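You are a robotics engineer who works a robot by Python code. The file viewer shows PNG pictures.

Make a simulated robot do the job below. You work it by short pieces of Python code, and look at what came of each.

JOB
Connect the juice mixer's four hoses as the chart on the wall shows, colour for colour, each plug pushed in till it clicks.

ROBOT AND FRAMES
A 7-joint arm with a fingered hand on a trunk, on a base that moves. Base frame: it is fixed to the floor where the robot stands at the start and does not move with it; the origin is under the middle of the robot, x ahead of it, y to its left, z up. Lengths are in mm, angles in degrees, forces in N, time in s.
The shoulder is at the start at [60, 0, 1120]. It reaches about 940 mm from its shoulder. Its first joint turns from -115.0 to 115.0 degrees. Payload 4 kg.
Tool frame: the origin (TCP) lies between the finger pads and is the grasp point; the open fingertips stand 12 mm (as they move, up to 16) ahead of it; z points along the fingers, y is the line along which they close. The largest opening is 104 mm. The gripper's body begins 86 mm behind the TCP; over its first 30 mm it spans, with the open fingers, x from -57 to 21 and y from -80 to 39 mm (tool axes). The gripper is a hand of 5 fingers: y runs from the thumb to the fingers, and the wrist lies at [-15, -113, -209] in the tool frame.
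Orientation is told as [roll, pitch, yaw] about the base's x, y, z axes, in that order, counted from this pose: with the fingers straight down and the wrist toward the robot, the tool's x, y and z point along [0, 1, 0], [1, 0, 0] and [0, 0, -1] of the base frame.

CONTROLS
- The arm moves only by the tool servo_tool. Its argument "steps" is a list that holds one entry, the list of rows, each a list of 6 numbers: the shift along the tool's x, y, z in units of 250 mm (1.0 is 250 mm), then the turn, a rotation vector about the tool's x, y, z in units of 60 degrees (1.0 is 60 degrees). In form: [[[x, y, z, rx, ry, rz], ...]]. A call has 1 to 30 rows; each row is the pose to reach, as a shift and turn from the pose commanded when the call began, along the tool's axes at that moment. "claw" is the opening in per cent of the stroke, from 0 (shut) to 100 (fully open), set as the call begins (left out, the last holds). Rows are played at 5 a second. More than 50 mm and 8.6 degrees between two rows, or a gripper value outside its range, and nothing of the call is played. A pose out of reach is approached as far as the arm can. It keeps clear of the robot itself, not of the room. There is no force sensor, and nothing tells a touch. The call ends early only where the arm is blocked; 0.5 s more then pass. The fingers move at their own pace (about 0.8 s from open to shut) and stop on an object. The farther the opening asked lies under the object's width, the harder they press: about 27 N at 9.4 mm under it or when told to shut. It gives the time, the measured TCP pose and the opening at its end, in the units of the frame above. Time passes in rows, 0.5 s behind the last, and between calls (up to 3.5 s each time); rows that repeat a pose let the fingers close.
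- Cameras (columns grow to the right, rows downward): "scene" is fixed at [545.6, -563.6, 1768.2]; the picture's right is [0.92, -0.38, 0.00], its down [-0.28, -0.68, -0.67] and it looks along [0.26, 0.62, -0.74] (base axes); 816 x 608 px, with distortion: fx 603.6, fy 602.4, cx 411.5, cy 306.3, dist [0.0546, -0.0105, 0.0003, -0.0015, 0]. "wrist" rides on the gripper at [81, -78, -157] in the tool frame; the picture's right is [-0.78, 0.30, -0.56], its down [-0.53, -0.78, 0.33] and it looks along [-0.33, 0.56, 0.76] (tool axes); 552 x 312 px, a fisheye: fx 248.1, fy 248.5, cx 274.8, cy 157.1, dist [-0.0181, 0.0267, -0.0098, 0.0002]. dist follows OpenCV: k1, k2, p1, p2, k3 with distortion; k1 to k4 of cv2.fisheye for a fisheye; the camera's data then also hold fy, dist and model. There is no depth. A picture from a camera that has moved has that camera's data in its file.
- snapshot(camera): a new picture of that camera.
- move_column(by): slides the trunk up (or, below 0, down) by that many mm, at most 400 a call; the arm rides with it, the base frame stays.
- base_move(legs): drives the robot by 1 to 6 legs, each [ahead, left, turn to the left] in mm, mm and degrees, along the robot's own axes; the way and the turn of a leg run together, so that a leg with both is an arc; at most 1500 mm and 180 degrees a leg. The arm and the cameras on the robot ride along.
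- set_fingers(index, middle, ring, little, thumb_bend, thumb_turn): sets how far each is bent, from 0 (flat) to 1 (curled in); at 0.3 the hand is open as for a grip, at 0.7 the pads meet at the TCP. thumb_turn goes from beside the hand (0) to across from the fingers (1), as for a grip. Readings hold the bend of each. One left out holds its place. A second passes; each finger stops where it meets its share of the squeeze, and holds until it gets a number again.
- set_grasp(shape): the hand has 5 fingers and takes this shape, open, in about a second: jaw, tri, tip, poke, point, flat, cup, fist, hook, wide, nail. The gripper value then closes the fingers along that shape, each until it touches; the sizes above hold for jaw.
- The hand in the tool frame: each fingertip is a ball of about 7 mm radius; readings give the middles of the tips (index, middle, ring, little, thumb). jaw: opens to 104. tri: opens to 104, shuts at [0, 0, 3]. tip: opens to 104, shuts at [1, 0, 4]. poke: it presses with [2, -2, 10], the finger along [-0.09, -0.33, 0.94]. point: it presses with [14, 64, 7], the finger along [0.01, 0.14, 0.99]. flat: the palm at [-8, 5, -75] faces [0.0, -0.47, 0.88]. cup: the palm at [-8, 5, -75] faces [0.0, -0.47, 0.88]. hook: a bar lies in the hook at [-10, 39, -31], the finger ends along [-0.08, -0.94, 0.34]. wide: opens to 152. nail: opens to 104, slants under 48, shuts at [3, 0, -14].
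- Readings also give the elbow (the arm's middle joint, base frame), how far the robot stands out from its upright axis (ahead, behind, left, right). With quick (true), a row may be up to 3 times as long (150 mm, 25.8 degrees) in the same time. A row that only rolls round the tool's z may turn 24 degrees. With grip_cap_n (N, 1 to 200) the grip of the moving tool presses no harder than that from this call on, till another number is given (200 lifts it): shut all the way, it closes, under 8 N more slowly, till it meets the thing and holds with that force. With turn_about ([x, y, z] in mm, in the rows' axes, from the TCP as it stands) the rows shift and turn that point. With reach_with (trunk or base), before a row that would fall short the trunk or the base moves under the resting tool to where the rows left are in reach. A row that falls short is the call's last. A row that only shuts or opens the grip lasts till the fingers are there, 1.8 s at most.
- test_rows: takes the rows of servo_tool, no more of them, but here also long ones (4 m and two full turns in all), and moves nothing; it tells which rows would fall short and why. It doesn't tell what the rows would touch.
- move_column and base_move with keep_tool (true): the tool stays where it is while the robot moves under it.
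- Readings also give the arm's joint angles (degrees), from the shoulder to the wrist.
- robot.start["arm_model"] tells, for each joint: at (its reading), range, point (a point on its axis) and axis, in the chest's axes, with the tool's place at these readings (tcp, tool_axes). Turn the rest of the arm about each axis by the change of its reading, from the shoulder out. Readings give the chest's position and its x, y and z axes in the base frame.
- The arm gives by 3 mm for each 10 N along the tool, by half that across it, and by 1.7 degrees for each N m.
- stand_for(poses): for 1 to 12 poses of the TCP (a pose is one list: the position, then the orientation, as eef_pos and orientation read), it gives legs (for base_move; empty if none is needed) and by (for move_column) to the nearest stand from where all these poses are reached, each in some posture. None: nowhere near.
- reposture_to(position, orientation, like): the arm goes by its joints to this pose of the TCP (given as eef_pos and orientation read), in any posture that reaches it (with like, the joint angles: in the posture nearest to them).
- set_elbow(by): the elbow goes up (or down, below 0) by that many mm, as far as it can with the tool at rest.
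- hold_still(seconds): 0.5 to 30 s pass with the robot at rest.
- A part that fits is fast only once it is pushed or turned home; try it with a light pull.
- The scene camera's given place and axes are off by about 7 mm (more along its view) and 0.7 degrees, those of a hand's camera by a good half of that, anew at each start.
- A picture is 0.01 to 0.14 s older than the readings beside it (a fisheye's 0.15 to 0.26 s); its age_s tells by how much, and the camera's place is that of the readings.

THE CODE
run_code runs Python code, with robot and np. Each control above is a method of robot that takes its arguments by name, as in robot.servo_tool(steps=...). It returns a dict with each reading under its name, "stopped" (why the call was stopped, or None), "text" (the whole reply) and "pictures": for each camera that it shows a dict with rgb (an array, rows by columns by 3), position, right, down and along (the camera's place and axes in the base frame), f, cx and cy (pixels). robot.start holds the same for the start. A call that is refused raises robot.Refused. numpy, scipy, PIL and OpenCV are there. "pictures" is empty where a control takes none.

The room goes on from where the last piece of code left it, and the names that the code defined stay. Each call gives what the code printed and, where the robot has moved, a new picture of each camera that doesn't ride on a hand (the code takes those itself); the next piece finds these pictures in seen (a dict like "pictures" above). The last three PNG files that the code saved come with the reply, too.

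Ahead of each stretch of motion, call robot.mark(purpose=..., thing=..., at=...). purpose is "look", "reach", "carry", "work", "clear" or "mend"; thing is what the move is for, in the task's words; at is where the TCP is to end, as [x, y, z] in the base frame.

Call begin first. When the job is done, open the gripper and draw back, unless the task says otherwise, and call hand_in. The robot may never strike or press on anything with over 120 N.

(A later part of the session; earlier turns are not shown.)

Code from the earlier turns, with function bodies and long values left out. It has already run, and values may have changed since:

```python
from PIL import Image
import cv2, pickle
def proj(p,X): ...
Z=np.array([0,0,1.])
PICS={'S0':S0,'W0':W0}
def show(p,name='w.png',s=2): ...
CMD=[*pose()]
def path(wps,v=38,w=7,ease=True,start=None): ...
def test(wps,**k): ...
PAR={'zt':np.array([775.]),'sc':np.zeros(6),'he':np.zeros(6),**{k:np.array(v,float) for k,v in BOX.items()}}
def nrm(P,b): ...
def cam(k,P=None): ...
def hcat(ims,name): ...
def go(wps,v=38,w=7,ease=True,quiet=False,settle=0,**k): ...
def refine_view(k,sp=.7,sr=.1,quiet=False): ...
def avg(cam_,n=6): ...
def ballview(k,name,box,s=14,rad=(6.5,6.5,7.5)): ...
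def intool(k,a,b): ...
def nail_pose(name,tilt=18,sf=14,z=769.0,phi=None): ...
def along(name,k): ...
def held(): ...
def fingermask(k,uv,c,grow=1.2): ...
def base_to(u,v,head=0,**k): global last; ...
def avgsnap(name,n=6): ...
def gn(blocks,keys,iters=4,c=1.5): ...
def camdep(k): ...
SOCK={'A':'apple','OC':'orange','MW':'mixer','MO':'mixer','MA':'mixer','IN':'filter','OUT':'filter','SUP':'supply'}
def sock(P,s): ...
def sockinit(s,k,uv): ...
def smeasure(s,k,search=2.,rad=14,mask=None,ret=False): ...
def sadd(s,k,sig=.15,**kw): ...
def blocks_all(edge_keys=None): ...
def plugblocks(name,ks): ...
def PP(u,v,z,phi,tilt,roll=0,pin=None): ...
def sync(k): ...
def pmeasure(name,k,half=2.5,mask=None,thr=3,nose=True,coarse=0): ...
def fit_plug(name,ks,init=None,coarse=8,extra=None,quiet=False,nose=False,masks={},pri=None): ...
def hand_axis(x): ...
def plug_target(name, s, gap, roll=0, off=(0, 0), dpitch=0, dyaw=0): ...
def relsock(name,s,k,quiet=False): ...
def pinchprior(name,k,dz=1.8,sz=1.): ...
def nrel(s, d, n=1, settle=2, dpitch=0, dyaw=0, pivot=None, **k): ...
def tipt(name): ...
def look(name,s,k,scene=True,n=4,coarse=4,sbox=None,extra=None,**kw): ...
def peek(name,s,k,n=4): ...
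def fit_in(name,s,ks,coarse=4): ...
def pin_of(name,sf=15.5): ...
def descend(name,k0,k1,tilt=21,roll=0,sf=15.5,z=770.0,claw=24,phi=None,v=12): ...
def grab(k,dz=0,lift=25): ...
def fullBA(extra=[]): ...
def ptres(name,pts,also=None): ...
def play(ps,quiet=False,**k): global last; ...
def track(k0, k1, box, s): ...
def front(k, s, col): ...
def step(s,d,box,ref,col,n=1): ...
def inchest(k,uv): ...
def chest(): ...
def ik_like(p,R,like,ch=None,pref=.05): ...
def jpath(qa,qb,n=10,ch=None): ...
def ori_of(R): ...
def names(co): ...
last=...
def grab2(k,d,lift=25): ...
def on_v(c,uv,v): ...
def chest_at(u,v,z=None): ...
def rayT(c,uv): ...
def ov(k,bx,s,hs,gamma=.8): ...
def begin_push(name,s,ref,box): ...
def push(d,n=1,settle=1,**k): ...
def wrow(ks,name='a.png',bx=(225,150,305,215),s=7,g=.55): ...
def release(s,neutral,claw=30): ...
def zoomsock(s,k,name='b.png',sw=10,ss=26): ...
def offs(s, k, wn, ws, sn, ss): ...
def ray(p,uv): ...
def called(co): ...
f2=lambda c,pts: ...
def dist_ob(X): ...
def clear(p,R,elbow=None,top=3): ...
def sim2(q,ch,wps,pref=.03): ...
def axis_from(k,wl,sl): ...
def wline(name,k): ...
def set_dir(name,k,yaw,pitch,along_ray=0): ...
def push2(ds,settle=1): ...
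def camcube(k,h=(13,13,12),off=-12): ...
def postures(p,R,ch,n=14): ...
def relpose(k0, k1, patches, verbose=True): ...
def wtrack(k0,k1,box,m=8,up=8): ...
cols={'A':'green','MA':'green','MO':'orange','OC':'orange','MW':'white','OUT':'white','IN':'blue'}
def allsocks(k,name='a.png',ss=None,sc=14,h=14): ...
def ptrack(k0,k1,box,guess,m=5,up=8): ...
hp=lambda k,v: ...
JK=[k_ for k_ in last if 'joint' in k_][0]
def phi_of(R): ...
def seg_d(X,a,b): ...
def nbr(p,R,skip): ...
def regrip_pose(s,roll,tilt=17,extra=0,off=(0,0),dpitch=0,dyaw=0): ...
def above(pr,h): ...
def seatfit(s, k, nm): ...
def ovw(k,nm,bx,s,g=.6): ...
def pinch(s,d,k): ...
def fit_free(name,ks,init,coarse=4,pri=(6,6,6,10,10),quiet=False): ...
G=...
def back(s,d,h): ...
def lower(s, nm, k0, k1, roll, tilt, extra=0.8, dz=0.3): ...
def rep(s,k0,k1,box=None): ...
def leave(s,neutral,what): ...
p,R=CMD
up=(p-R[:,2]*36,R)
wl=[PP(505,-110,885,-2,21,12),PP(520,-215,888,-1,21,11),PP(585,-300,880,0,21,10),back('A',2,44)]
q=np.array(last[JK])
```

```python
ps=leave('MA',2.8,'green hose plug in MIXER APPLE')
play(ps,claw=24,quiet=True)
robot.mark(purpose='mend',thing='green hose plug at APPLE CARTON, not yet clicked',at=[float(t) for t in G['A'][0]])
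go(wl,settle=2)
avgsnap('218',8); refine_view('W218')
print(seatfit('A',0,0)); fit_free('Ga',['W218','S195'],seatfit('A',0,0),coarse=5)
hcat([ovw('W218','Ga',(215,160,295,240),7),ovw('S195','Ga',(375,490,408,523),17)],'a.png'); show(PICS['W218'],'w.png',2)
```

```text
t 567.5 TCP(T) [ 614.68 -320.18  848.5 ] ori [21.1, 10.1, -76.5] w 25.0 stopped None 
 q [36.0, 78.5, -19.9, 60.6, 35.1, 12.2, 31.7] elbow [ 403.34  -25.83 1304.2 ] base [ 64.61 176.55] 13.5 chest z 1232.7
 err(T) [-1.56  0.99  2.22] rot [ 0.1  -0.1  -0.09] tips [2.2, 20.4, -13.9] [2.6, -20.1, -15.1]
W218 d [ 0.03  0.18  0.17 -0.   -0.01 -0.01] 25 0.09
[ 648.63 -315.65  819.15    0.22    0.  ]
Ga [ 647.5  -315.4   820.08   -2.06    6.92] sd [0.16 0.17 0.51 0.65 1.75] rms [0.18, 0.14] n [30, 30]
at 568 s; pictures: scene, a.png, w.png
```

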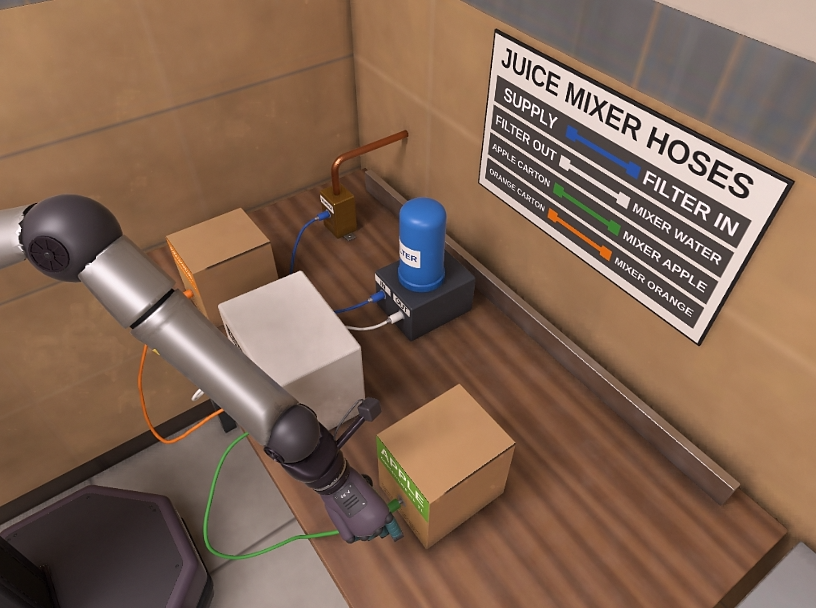

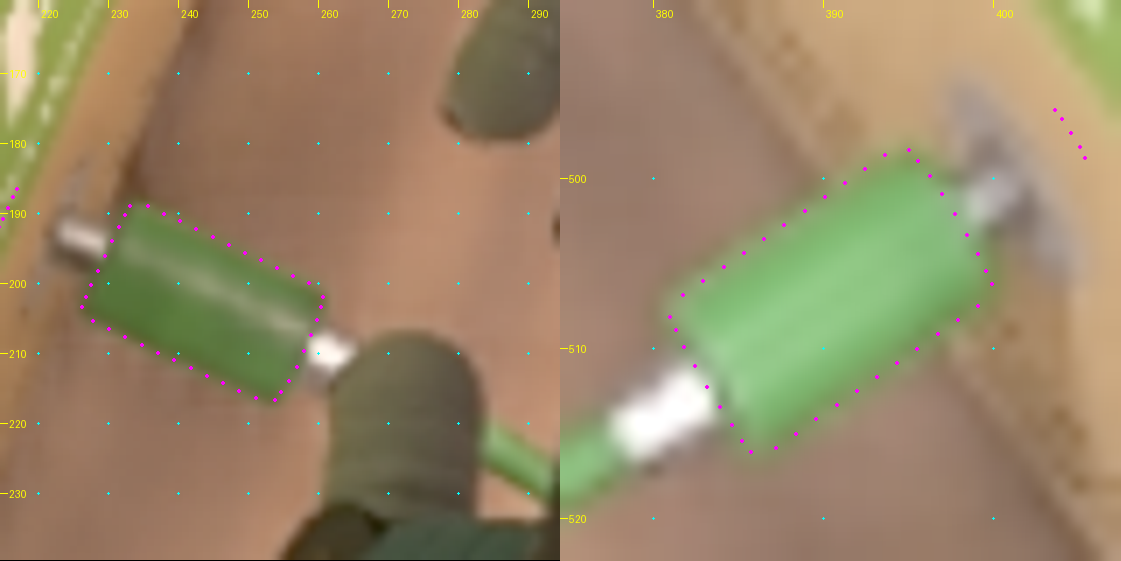

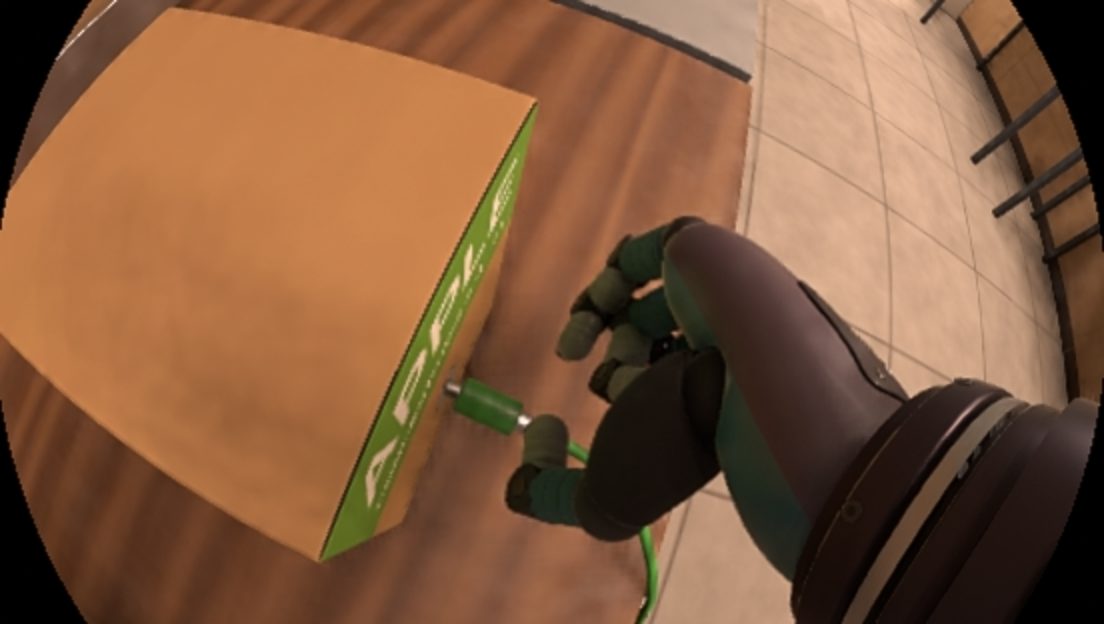

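```python
lower('A','Ga','W218','219',10,21,extra=0.8,dz=-0.6)
```

```text
t 569.1 TCP(T) [ 633.95 -313.04  803.9 ] ori [20.8, 9.7, -76.1] w 25.0 stopped None 
 q [33.5, 86.4, -23.0, 53.0, 35.8, 12.7, 36.2] elbow [ 416.48  -19.8  1253.9 ] base [ 64.61 176.55] 13.5 chest z 1232.7
 err(T) [ 0.31  0.   -1.33] rot [-0.3   0.2   0.36] tips [2.2, 20.4, -13.9] [2.6, -20.1, -15.1]
W219 d [ 0.07 -0.31 -0.08  0.01  0.    0.  ] 9 0.05
tips rel. plug front (along, left, up): index,thumb [[-15.3, -20.9, -4.2], [-16.1, 18.8, 4.1]] z [814.1 822.2]
nose tip rel. socket: depth 8.6 left 0.9 up -2.0 | yaw 0.3 pitch -0.2
gap 7.4 plug line left 0.9
at 570 s; pictures: scene, a.png
```

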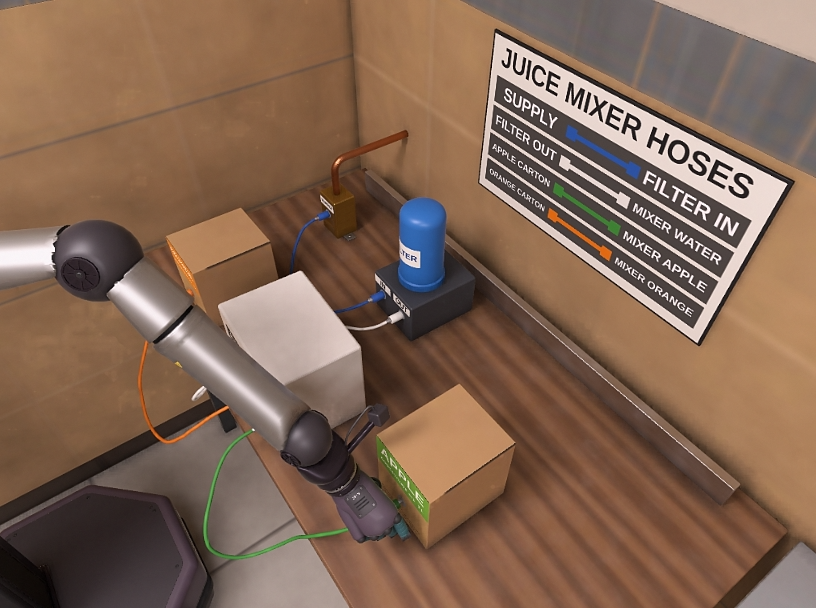

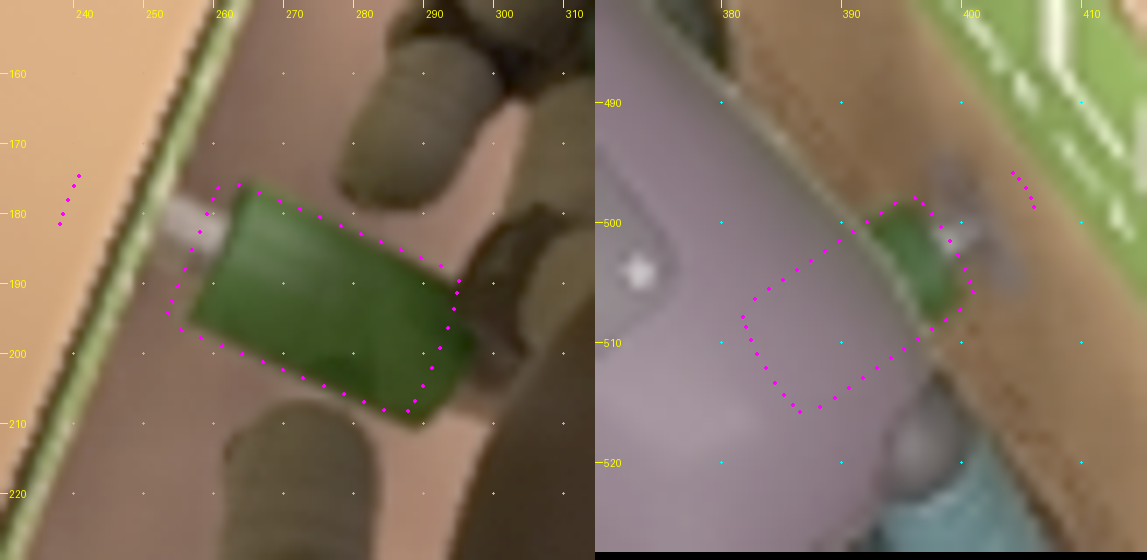

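```python
pinch('A',(-0.8,0.0,0.2),'220')
robot.mark(purpose='work',thing='green hose plug home in APPLE CARTON',at=[float(t) for t in CMD[0]+nrm(PAR,SOCK['A'])*7])
assert held()
begin_push('hR','A','220',(345,490,390,535))
push2([(3,0,0.8),(6,0.2,1.4),(9,0.5,1.6),(12,0.8,1.7),(14.5,1.1,1.7),(16,1.3,1.7)],settle=2)
rep('A','220','221',(490,420,520,465)); print(front('S220','A','G'),front('S221','A','G'))
```

```text
width 13.5 11.2 tips [4.2, 11.9, -14.3] [2.7, -14.0, -16.7]
nose tip rel. socket: depth 7.8 left 1.1 up -2.1 | yaw 0.2 pitch -0.2
221 cmd 16.0 | scene 5.5 (side -1.5) | wrist 5.2 (l -1.8 u -0.0) | reading 5.1 (l -1.2 u 0.6) tips [2.4, 11.7, -14.3] [-1.1, -12.4, -17.2] w 11.4 None
plug rear px [ 4.12 -0.62]
box moved [0. 0.]
[5.92 5.99] [4.97 4.03]
at 574 s; pictures: scene, a.png, b.png
```

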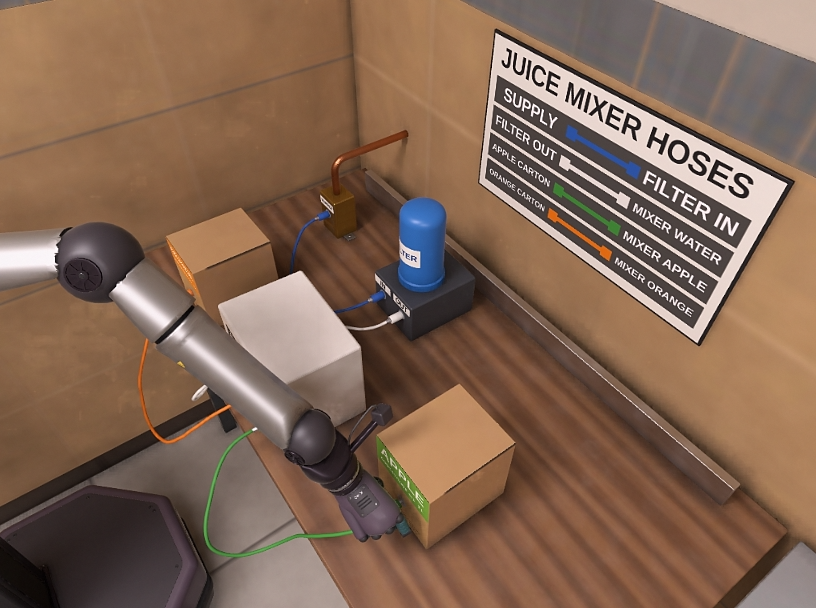

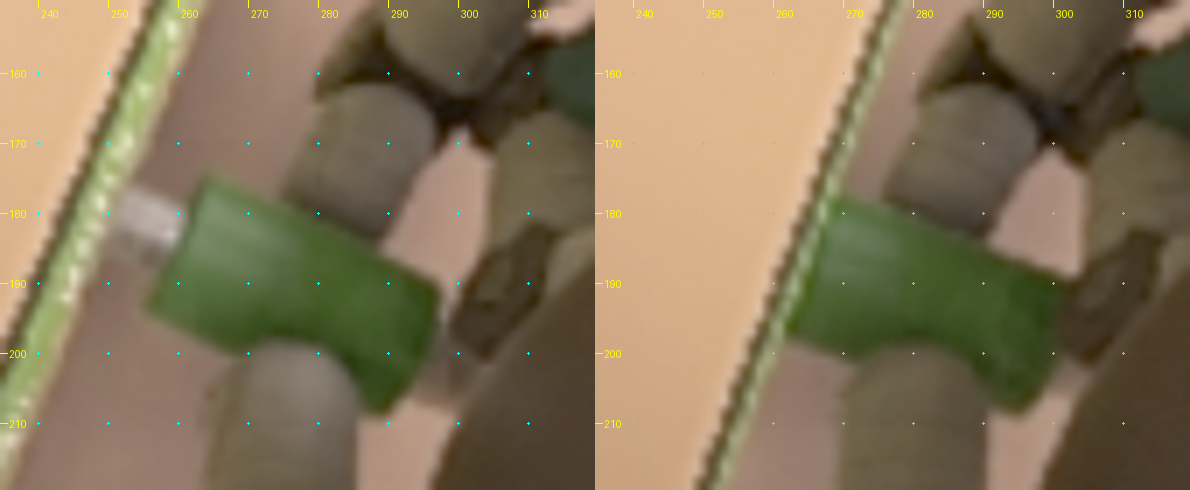

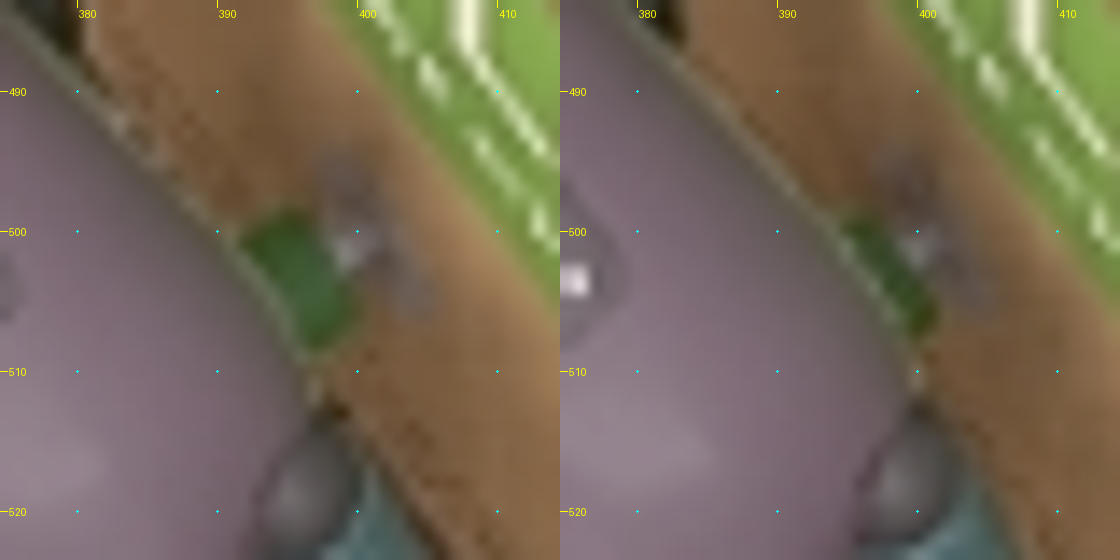

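```python
push2([(0,1.5,0.2),(0.3,3.0,0.4)],settle=2)
rep('A','221','222',(490,420,520,465)); print(front('S222','A','G'))
```

```text
222 cmd 16.3 | scene 11.5 (side 0.6) | wrist 10.0 (l 0.0 u 1.1) | reading 9.3 (l 0.9 u 2.5) tips [2.4, 11.7, -14.3] [0.3, -12.9, -17.2] w 10.6 None
plug rear px [-0.38 -0.5 ]
box moved [0. 0.]
[-1.22 -1.31]
at 575 s; pictures: scene, a.png, b.png
```

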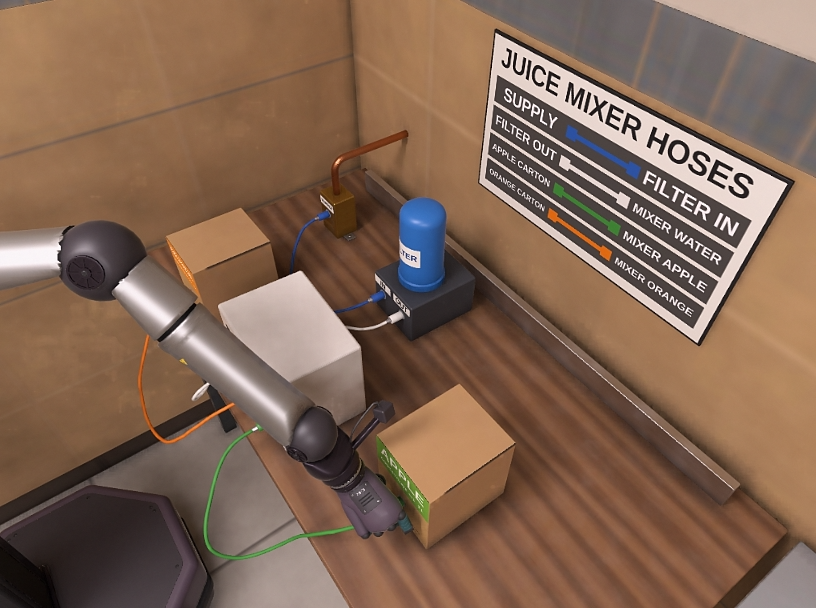

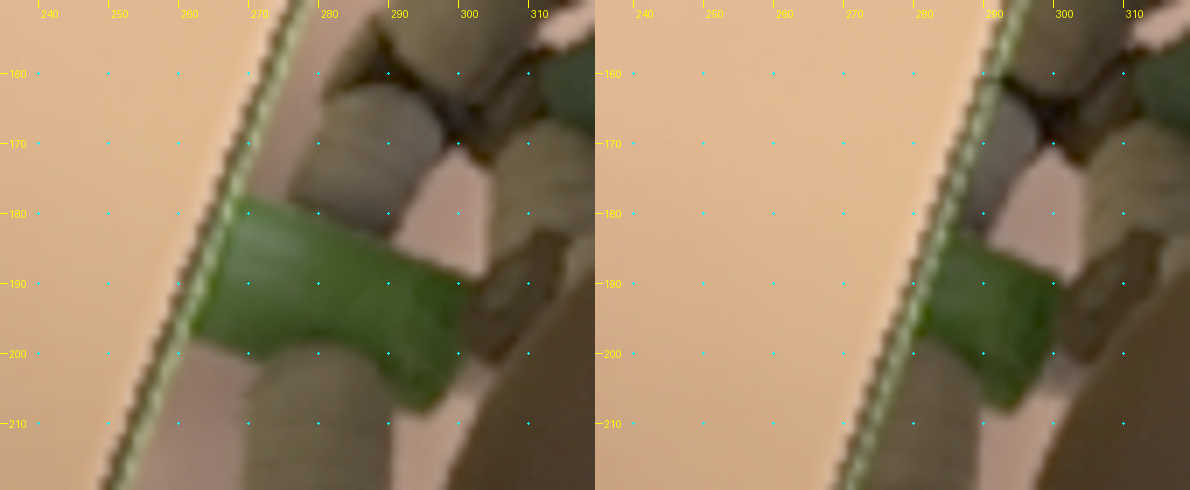

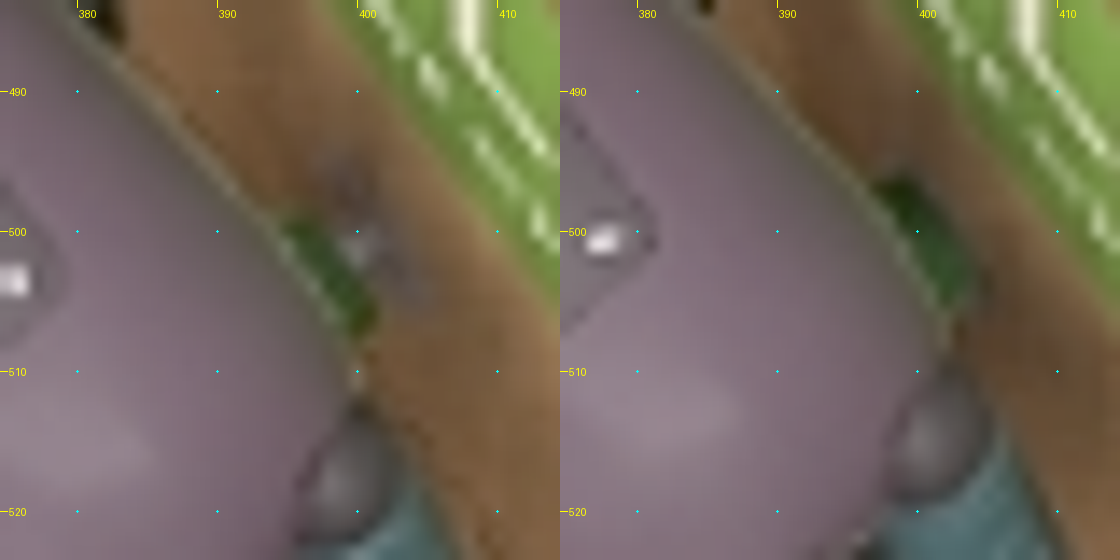

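```python
push2([(-4,-1.4,-0.2),(-9,-3.3,-0.5),(-11.6,-4.2,-0.7)],settle=1)
rep('A','222','223',(490,420,520,465)); print(front('S223','A','G'))
p,R=CMD; up=(p-R[:,2]*36,R)
wl=[PP(570,-320,900,0,21,10),PP(480,-310,1010,0,21,10)]
q=np.array(last[JK]); sim2(q,chest(),[up]+wl); test([up]+wl)
c_=cam('S223')
for w_ in wl: print(proj(c_,w_[0]).round(), proj(c_,w_[0]+w_[1]@np.array([-15,-113,-209.])).round(), proj(c_,w_[0]+w_[1]@np.array([81,-78,-157.])).round())
```

```text
223 cmd 4.7 | scene 8.8 (side 0.7) | wrist 8.1 (l 0.3 u 1.6) | reading 6.6 (l 0.1 u 2.7) tips [4.3, 12.4, -14.0] [2.8, -13.3, -15.4] w 10.1 None
plug rear px [-2.   -0.38]
box moved [0. 0.]
[-1.03 -1.14]
0 q [ 35.  80. -20.  58.  33.  13.  35.] err 0.0 elbow [ 409.  -25. 1292.] way (9, 'index', 'apple') end [(24, 'index', 'apple'), (25, 'thumb', 'apple')]
1 q [ 41.  69. -13.  73.  30.   8.  28.] err 0.0 elbow [ 373.  -41. 1359.] way (30, 'index', 'apple') end [(76, 'index', 'apple'), (76, 'thumb', 'apple')]
2 q [51. 48. -7. 92. 26.  8. 20.] err 0.0 elbow [ 289.  -28. 1469.] way (88, 'index', 'apple') end [(178, 'thumb', 'mixer'), (192, 'thumb', 'apple')]
8 rows: every row is in reach
fingertips at the last pose, as now bent (base frame): [[545.0, -201.0, 1006.0], [515.0, -200.0, 1046.0], [498.0, -203.0, 1046.0], [485.0, -204.0, 1046.0], [537.0, -178.0, 1012.0]]
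[357. 512.] [254. 432.] [343. 416.]
[290. 509.] [154. 415.] [263. 396.]
at 576 s; pictures: scene, a.png, b.png
```

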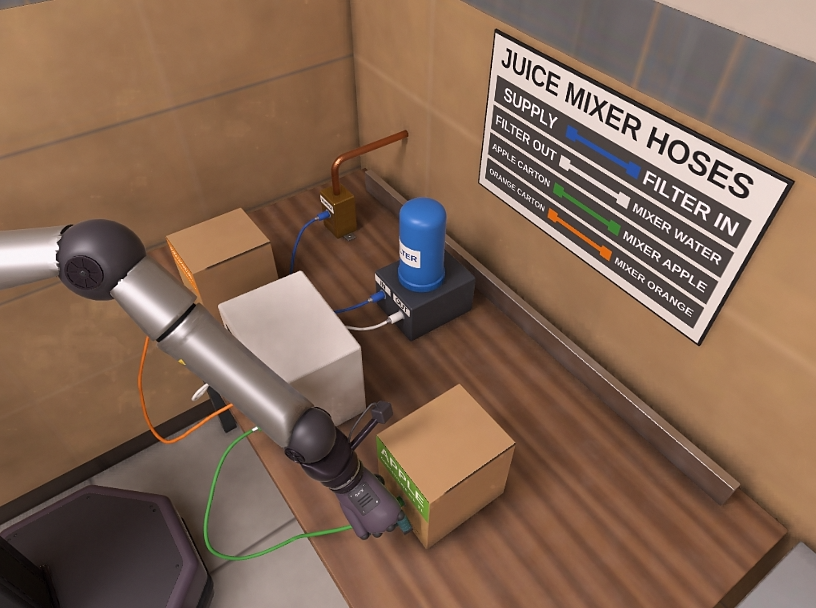

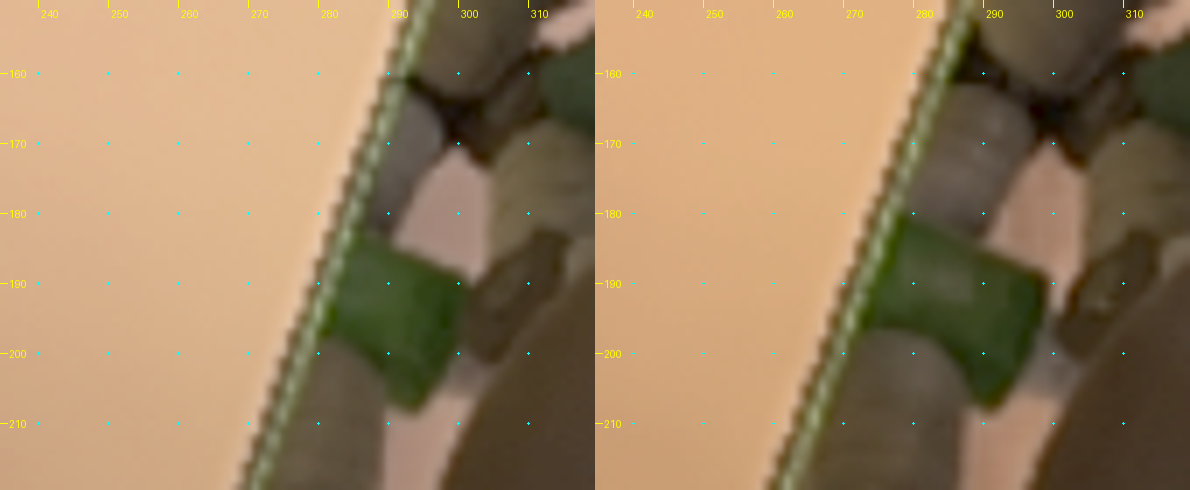

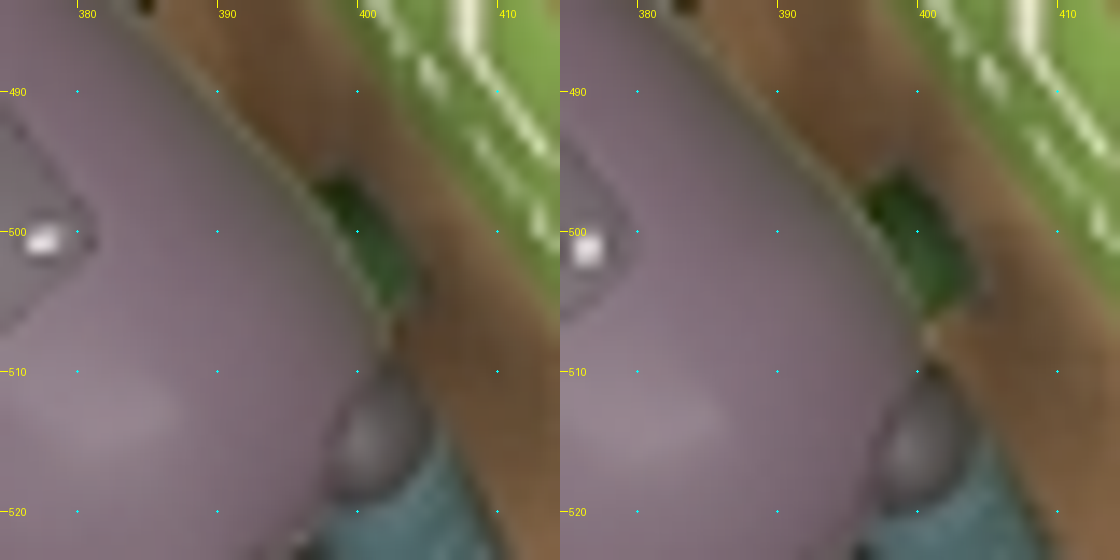

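```python
wl=[PP(560,-320,905,0,21,10),PP(385,-300,1005,0,21,10)]
test([up]+wl)
robot.mark(purpose='clear',thing='green hose plug in APPLE CARTON',at=[float(t) for t in wl[-1][0]])
p,R,ps=release('A',3.0)
play(ps,claw=26,quiet=True)
ps=path(wl); play(ps[:3],quiet=True) if False else None
play(ps+[ps[-1]],claw=100)
avgsnap('224',12)
allsocks('S224',ss=['SUP','IN','OUT','MW','A','MA','OC','MO'])
for s,cn in cols.items(): print(s,np.round(front('S224',s,cn[0].upper()),1))
```

```text
10 rows: every row is in reach
fingertips at the last pose, as now bent (base frame): [[450.0, -214.0, 1001.0], [420.0, -212.0, 1041.0], [404.0, -215.0, 1041.0], [391.0, -216.0, 1041.0], [443.0, -190.0, 1007.0]]
t 580.8 TCP(T) [ 389.64 -297.92  986.5 ] ori [20.8, 9.6, -76.7] w 98.1 stopped None 
 q [71.8, 43.7, 7.3, 103.8, 21.3, -0.2, 9.4] elbow [ 202.17  -53.22 1485.5 ] base [ 64.61 176.55] 13.5 chest z 1233.6
 err(T) [ 1.91  0.18 -4.24] rot [-0.4   0.2  -0.02] tips [-0.1, 58.1, 2.0] [-0.2, -60.1, 1.1]
A [-0.9 -0.9]
MA [-0.3 -0.6]
MO [-0.5 -0.8]
OC [0.7 0.6]
MW [-1.   0.4]
OUT [-1.2 -1.6]
IN [-0.8 -0.8]
SUP [-1.  -1.2]
at 581 s; pictures: scene, a.png
```

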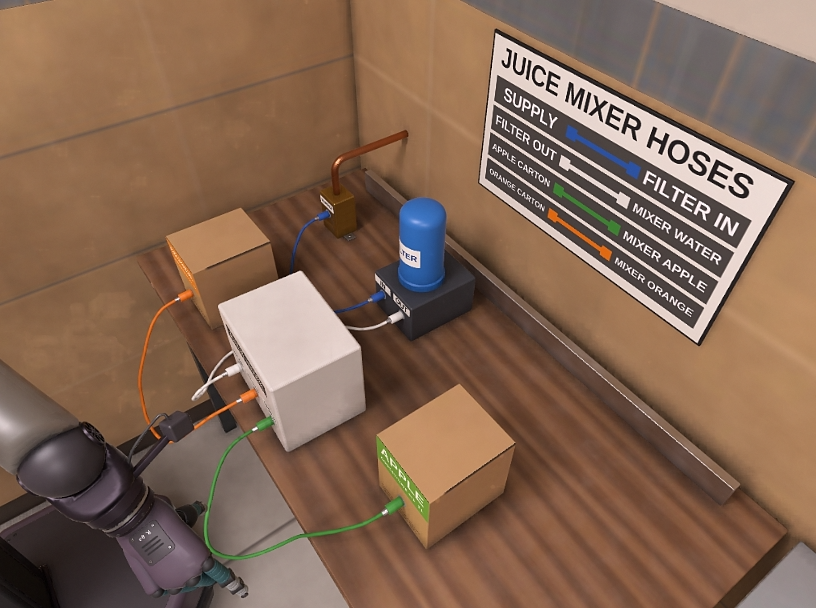

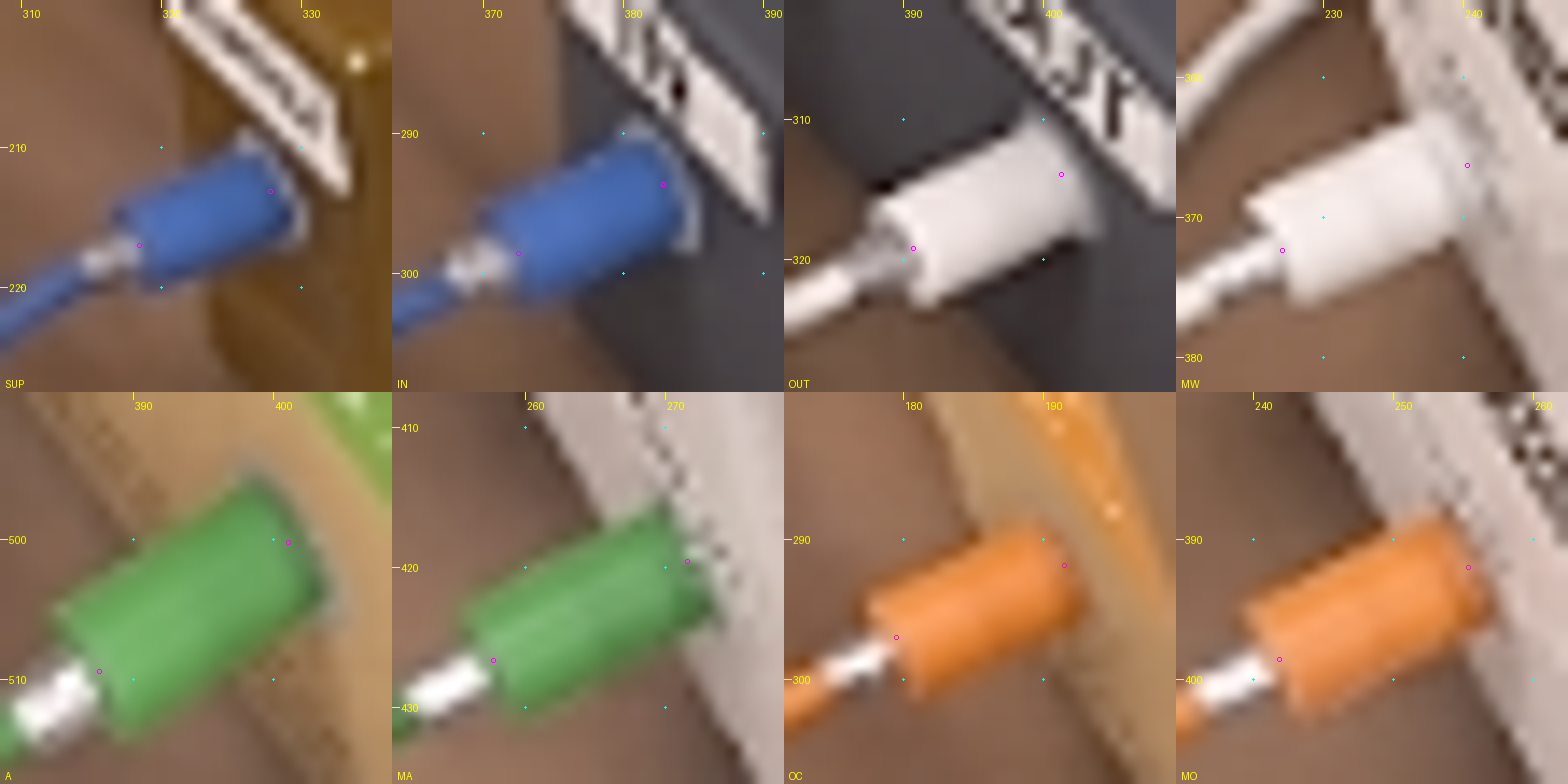

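```python
def rect(k,s,w=(-130,130),h=(-35,75),sc=4):
    c=cam(k); nn=nrm(PAR,SOCK[s]); ll=np.cross(Z,nn); X=sock(PAR,s)
    a,b=np.meshgrid(np.arange(w[0],w[1],1/sc),np.arange(h[1],h[0],-1/sc)); P=X-a[...,None]*ll+b[...,None]*Z
    uv=proj(c,P.reshape(-1,3)).reshape(*a.shape,2).astype(np.float32)
    return Image.fromarray(cv2.remap(PICS[k]['rgb'],uv[...,0],uv[...,1],cv2.INTER_CUBIC))
# wrist pictures that see the mixer's front most squarely
best=[]
X=sock(PAR,'MO'); nn=nrm(PAR,'mixer')
for k in PICS:
    if k[0]!='W': continue
    try: c=cam(k)
    except Exception: continue
    d=np.array(c['position'])-X; D=np.linalg.norm(d); uv=proj(c,X+Z*25)
    if -d@nn>0 and 20<uv[0]<530 and 10<uv[1]<300: best.append((round(float(-d@nn/D/D*250),2),k))
best=sorted(best)[::-1]; print(best[:8])
ims=[rect(k,'MO') for _,k in best[:3]]
out=Image.new('RGB',(ims[0].size[0],ims[0].size[1]*3))
for i,im in enumerate(ims): out.paste(im,(0,i*im.size[1]))
out.save('a.png')
show(PICS['W224'],'w.png',2)
for nm,bx in dict(apple=(490,420,520,465),carton=(225,200,280,250),mixer=(345,335,375,420),filt=(440,255,480,320),supply=(335,195,362,245)).items():
    print(nm,ptrack('S0','S224',bx,(0,0)))
```

```text
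[(0.57, 'W62'), (0.29, 'W85'), (0.17, 'W0'), (0.14, 'W100'), (0.12, 'W152'), (0.12, 'W151'), (0.11, 'W212'), (0.1, 'W116')]
apple (array([0., 0.]), np.float32(0.9875361))
carton (array([0., 0.]), np.float32(0.9317498))
mixer (array([0., 0.]), np.float32(0.9986768))
filt (array([0., 0.]), np.float32(0.9975902))
supply (array([-0.12, -0.38]), np.float32(0.5646134))
at 581 s; pictures: a.png, w.png
```

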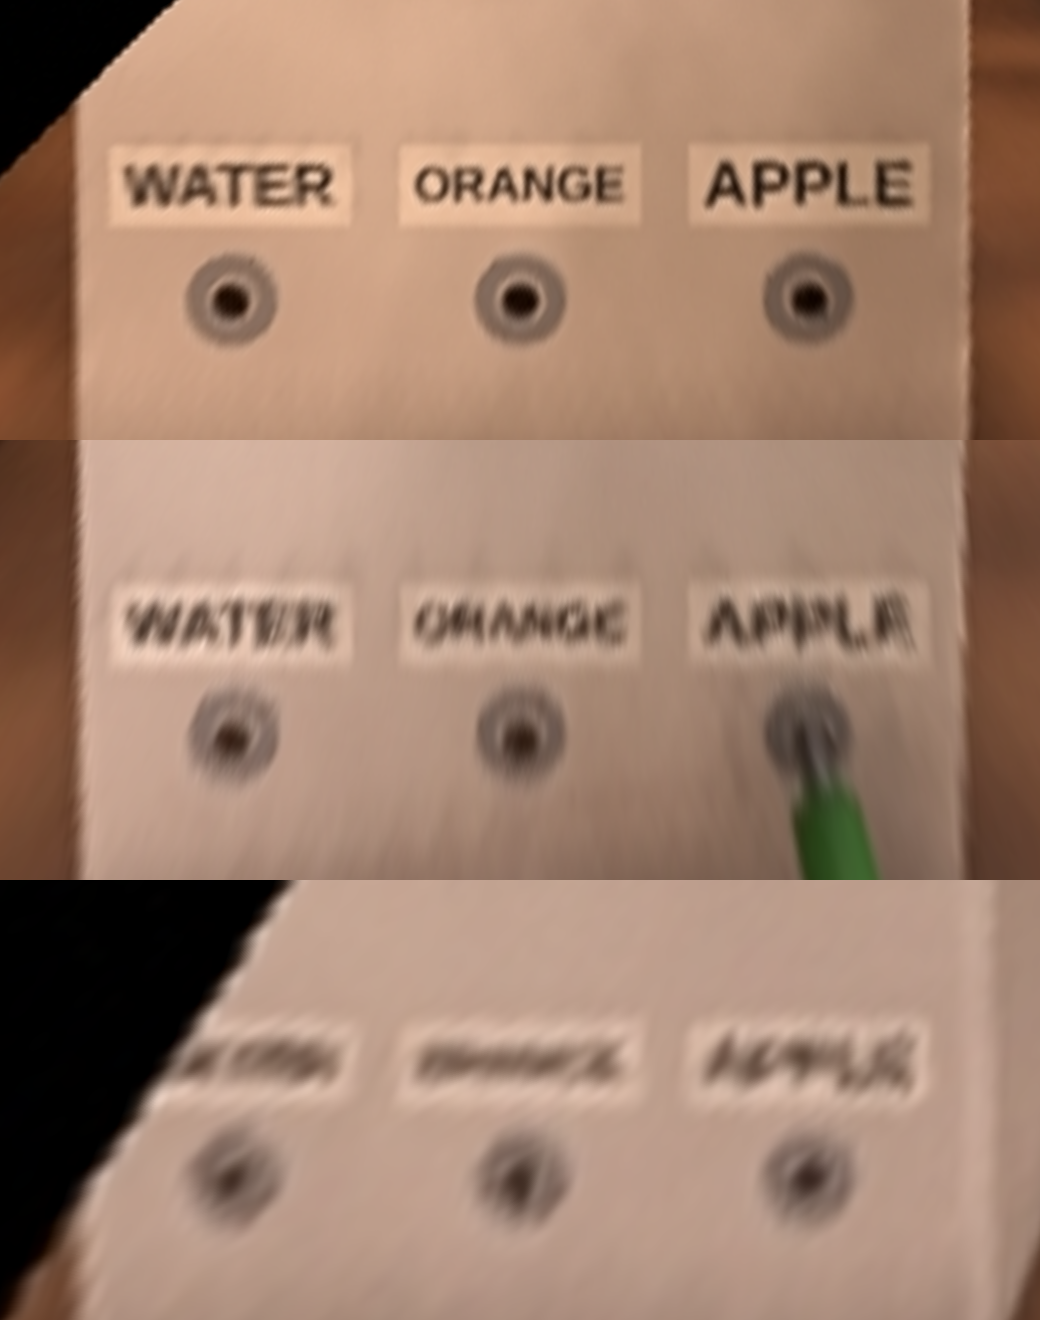

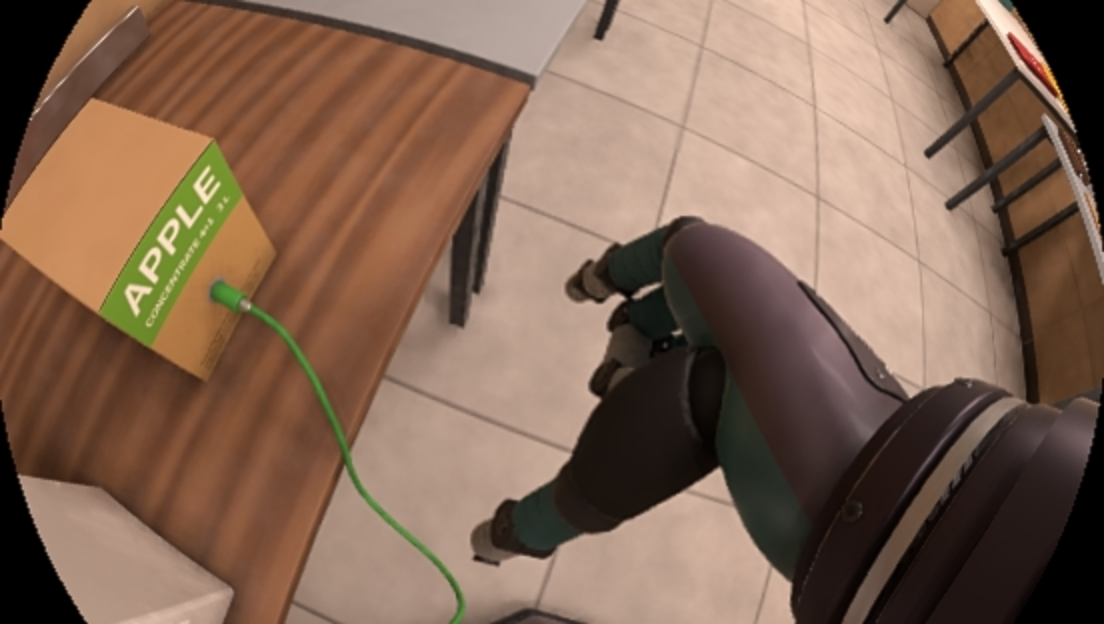

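Request:
hand_in()

```text
Handed in.
```

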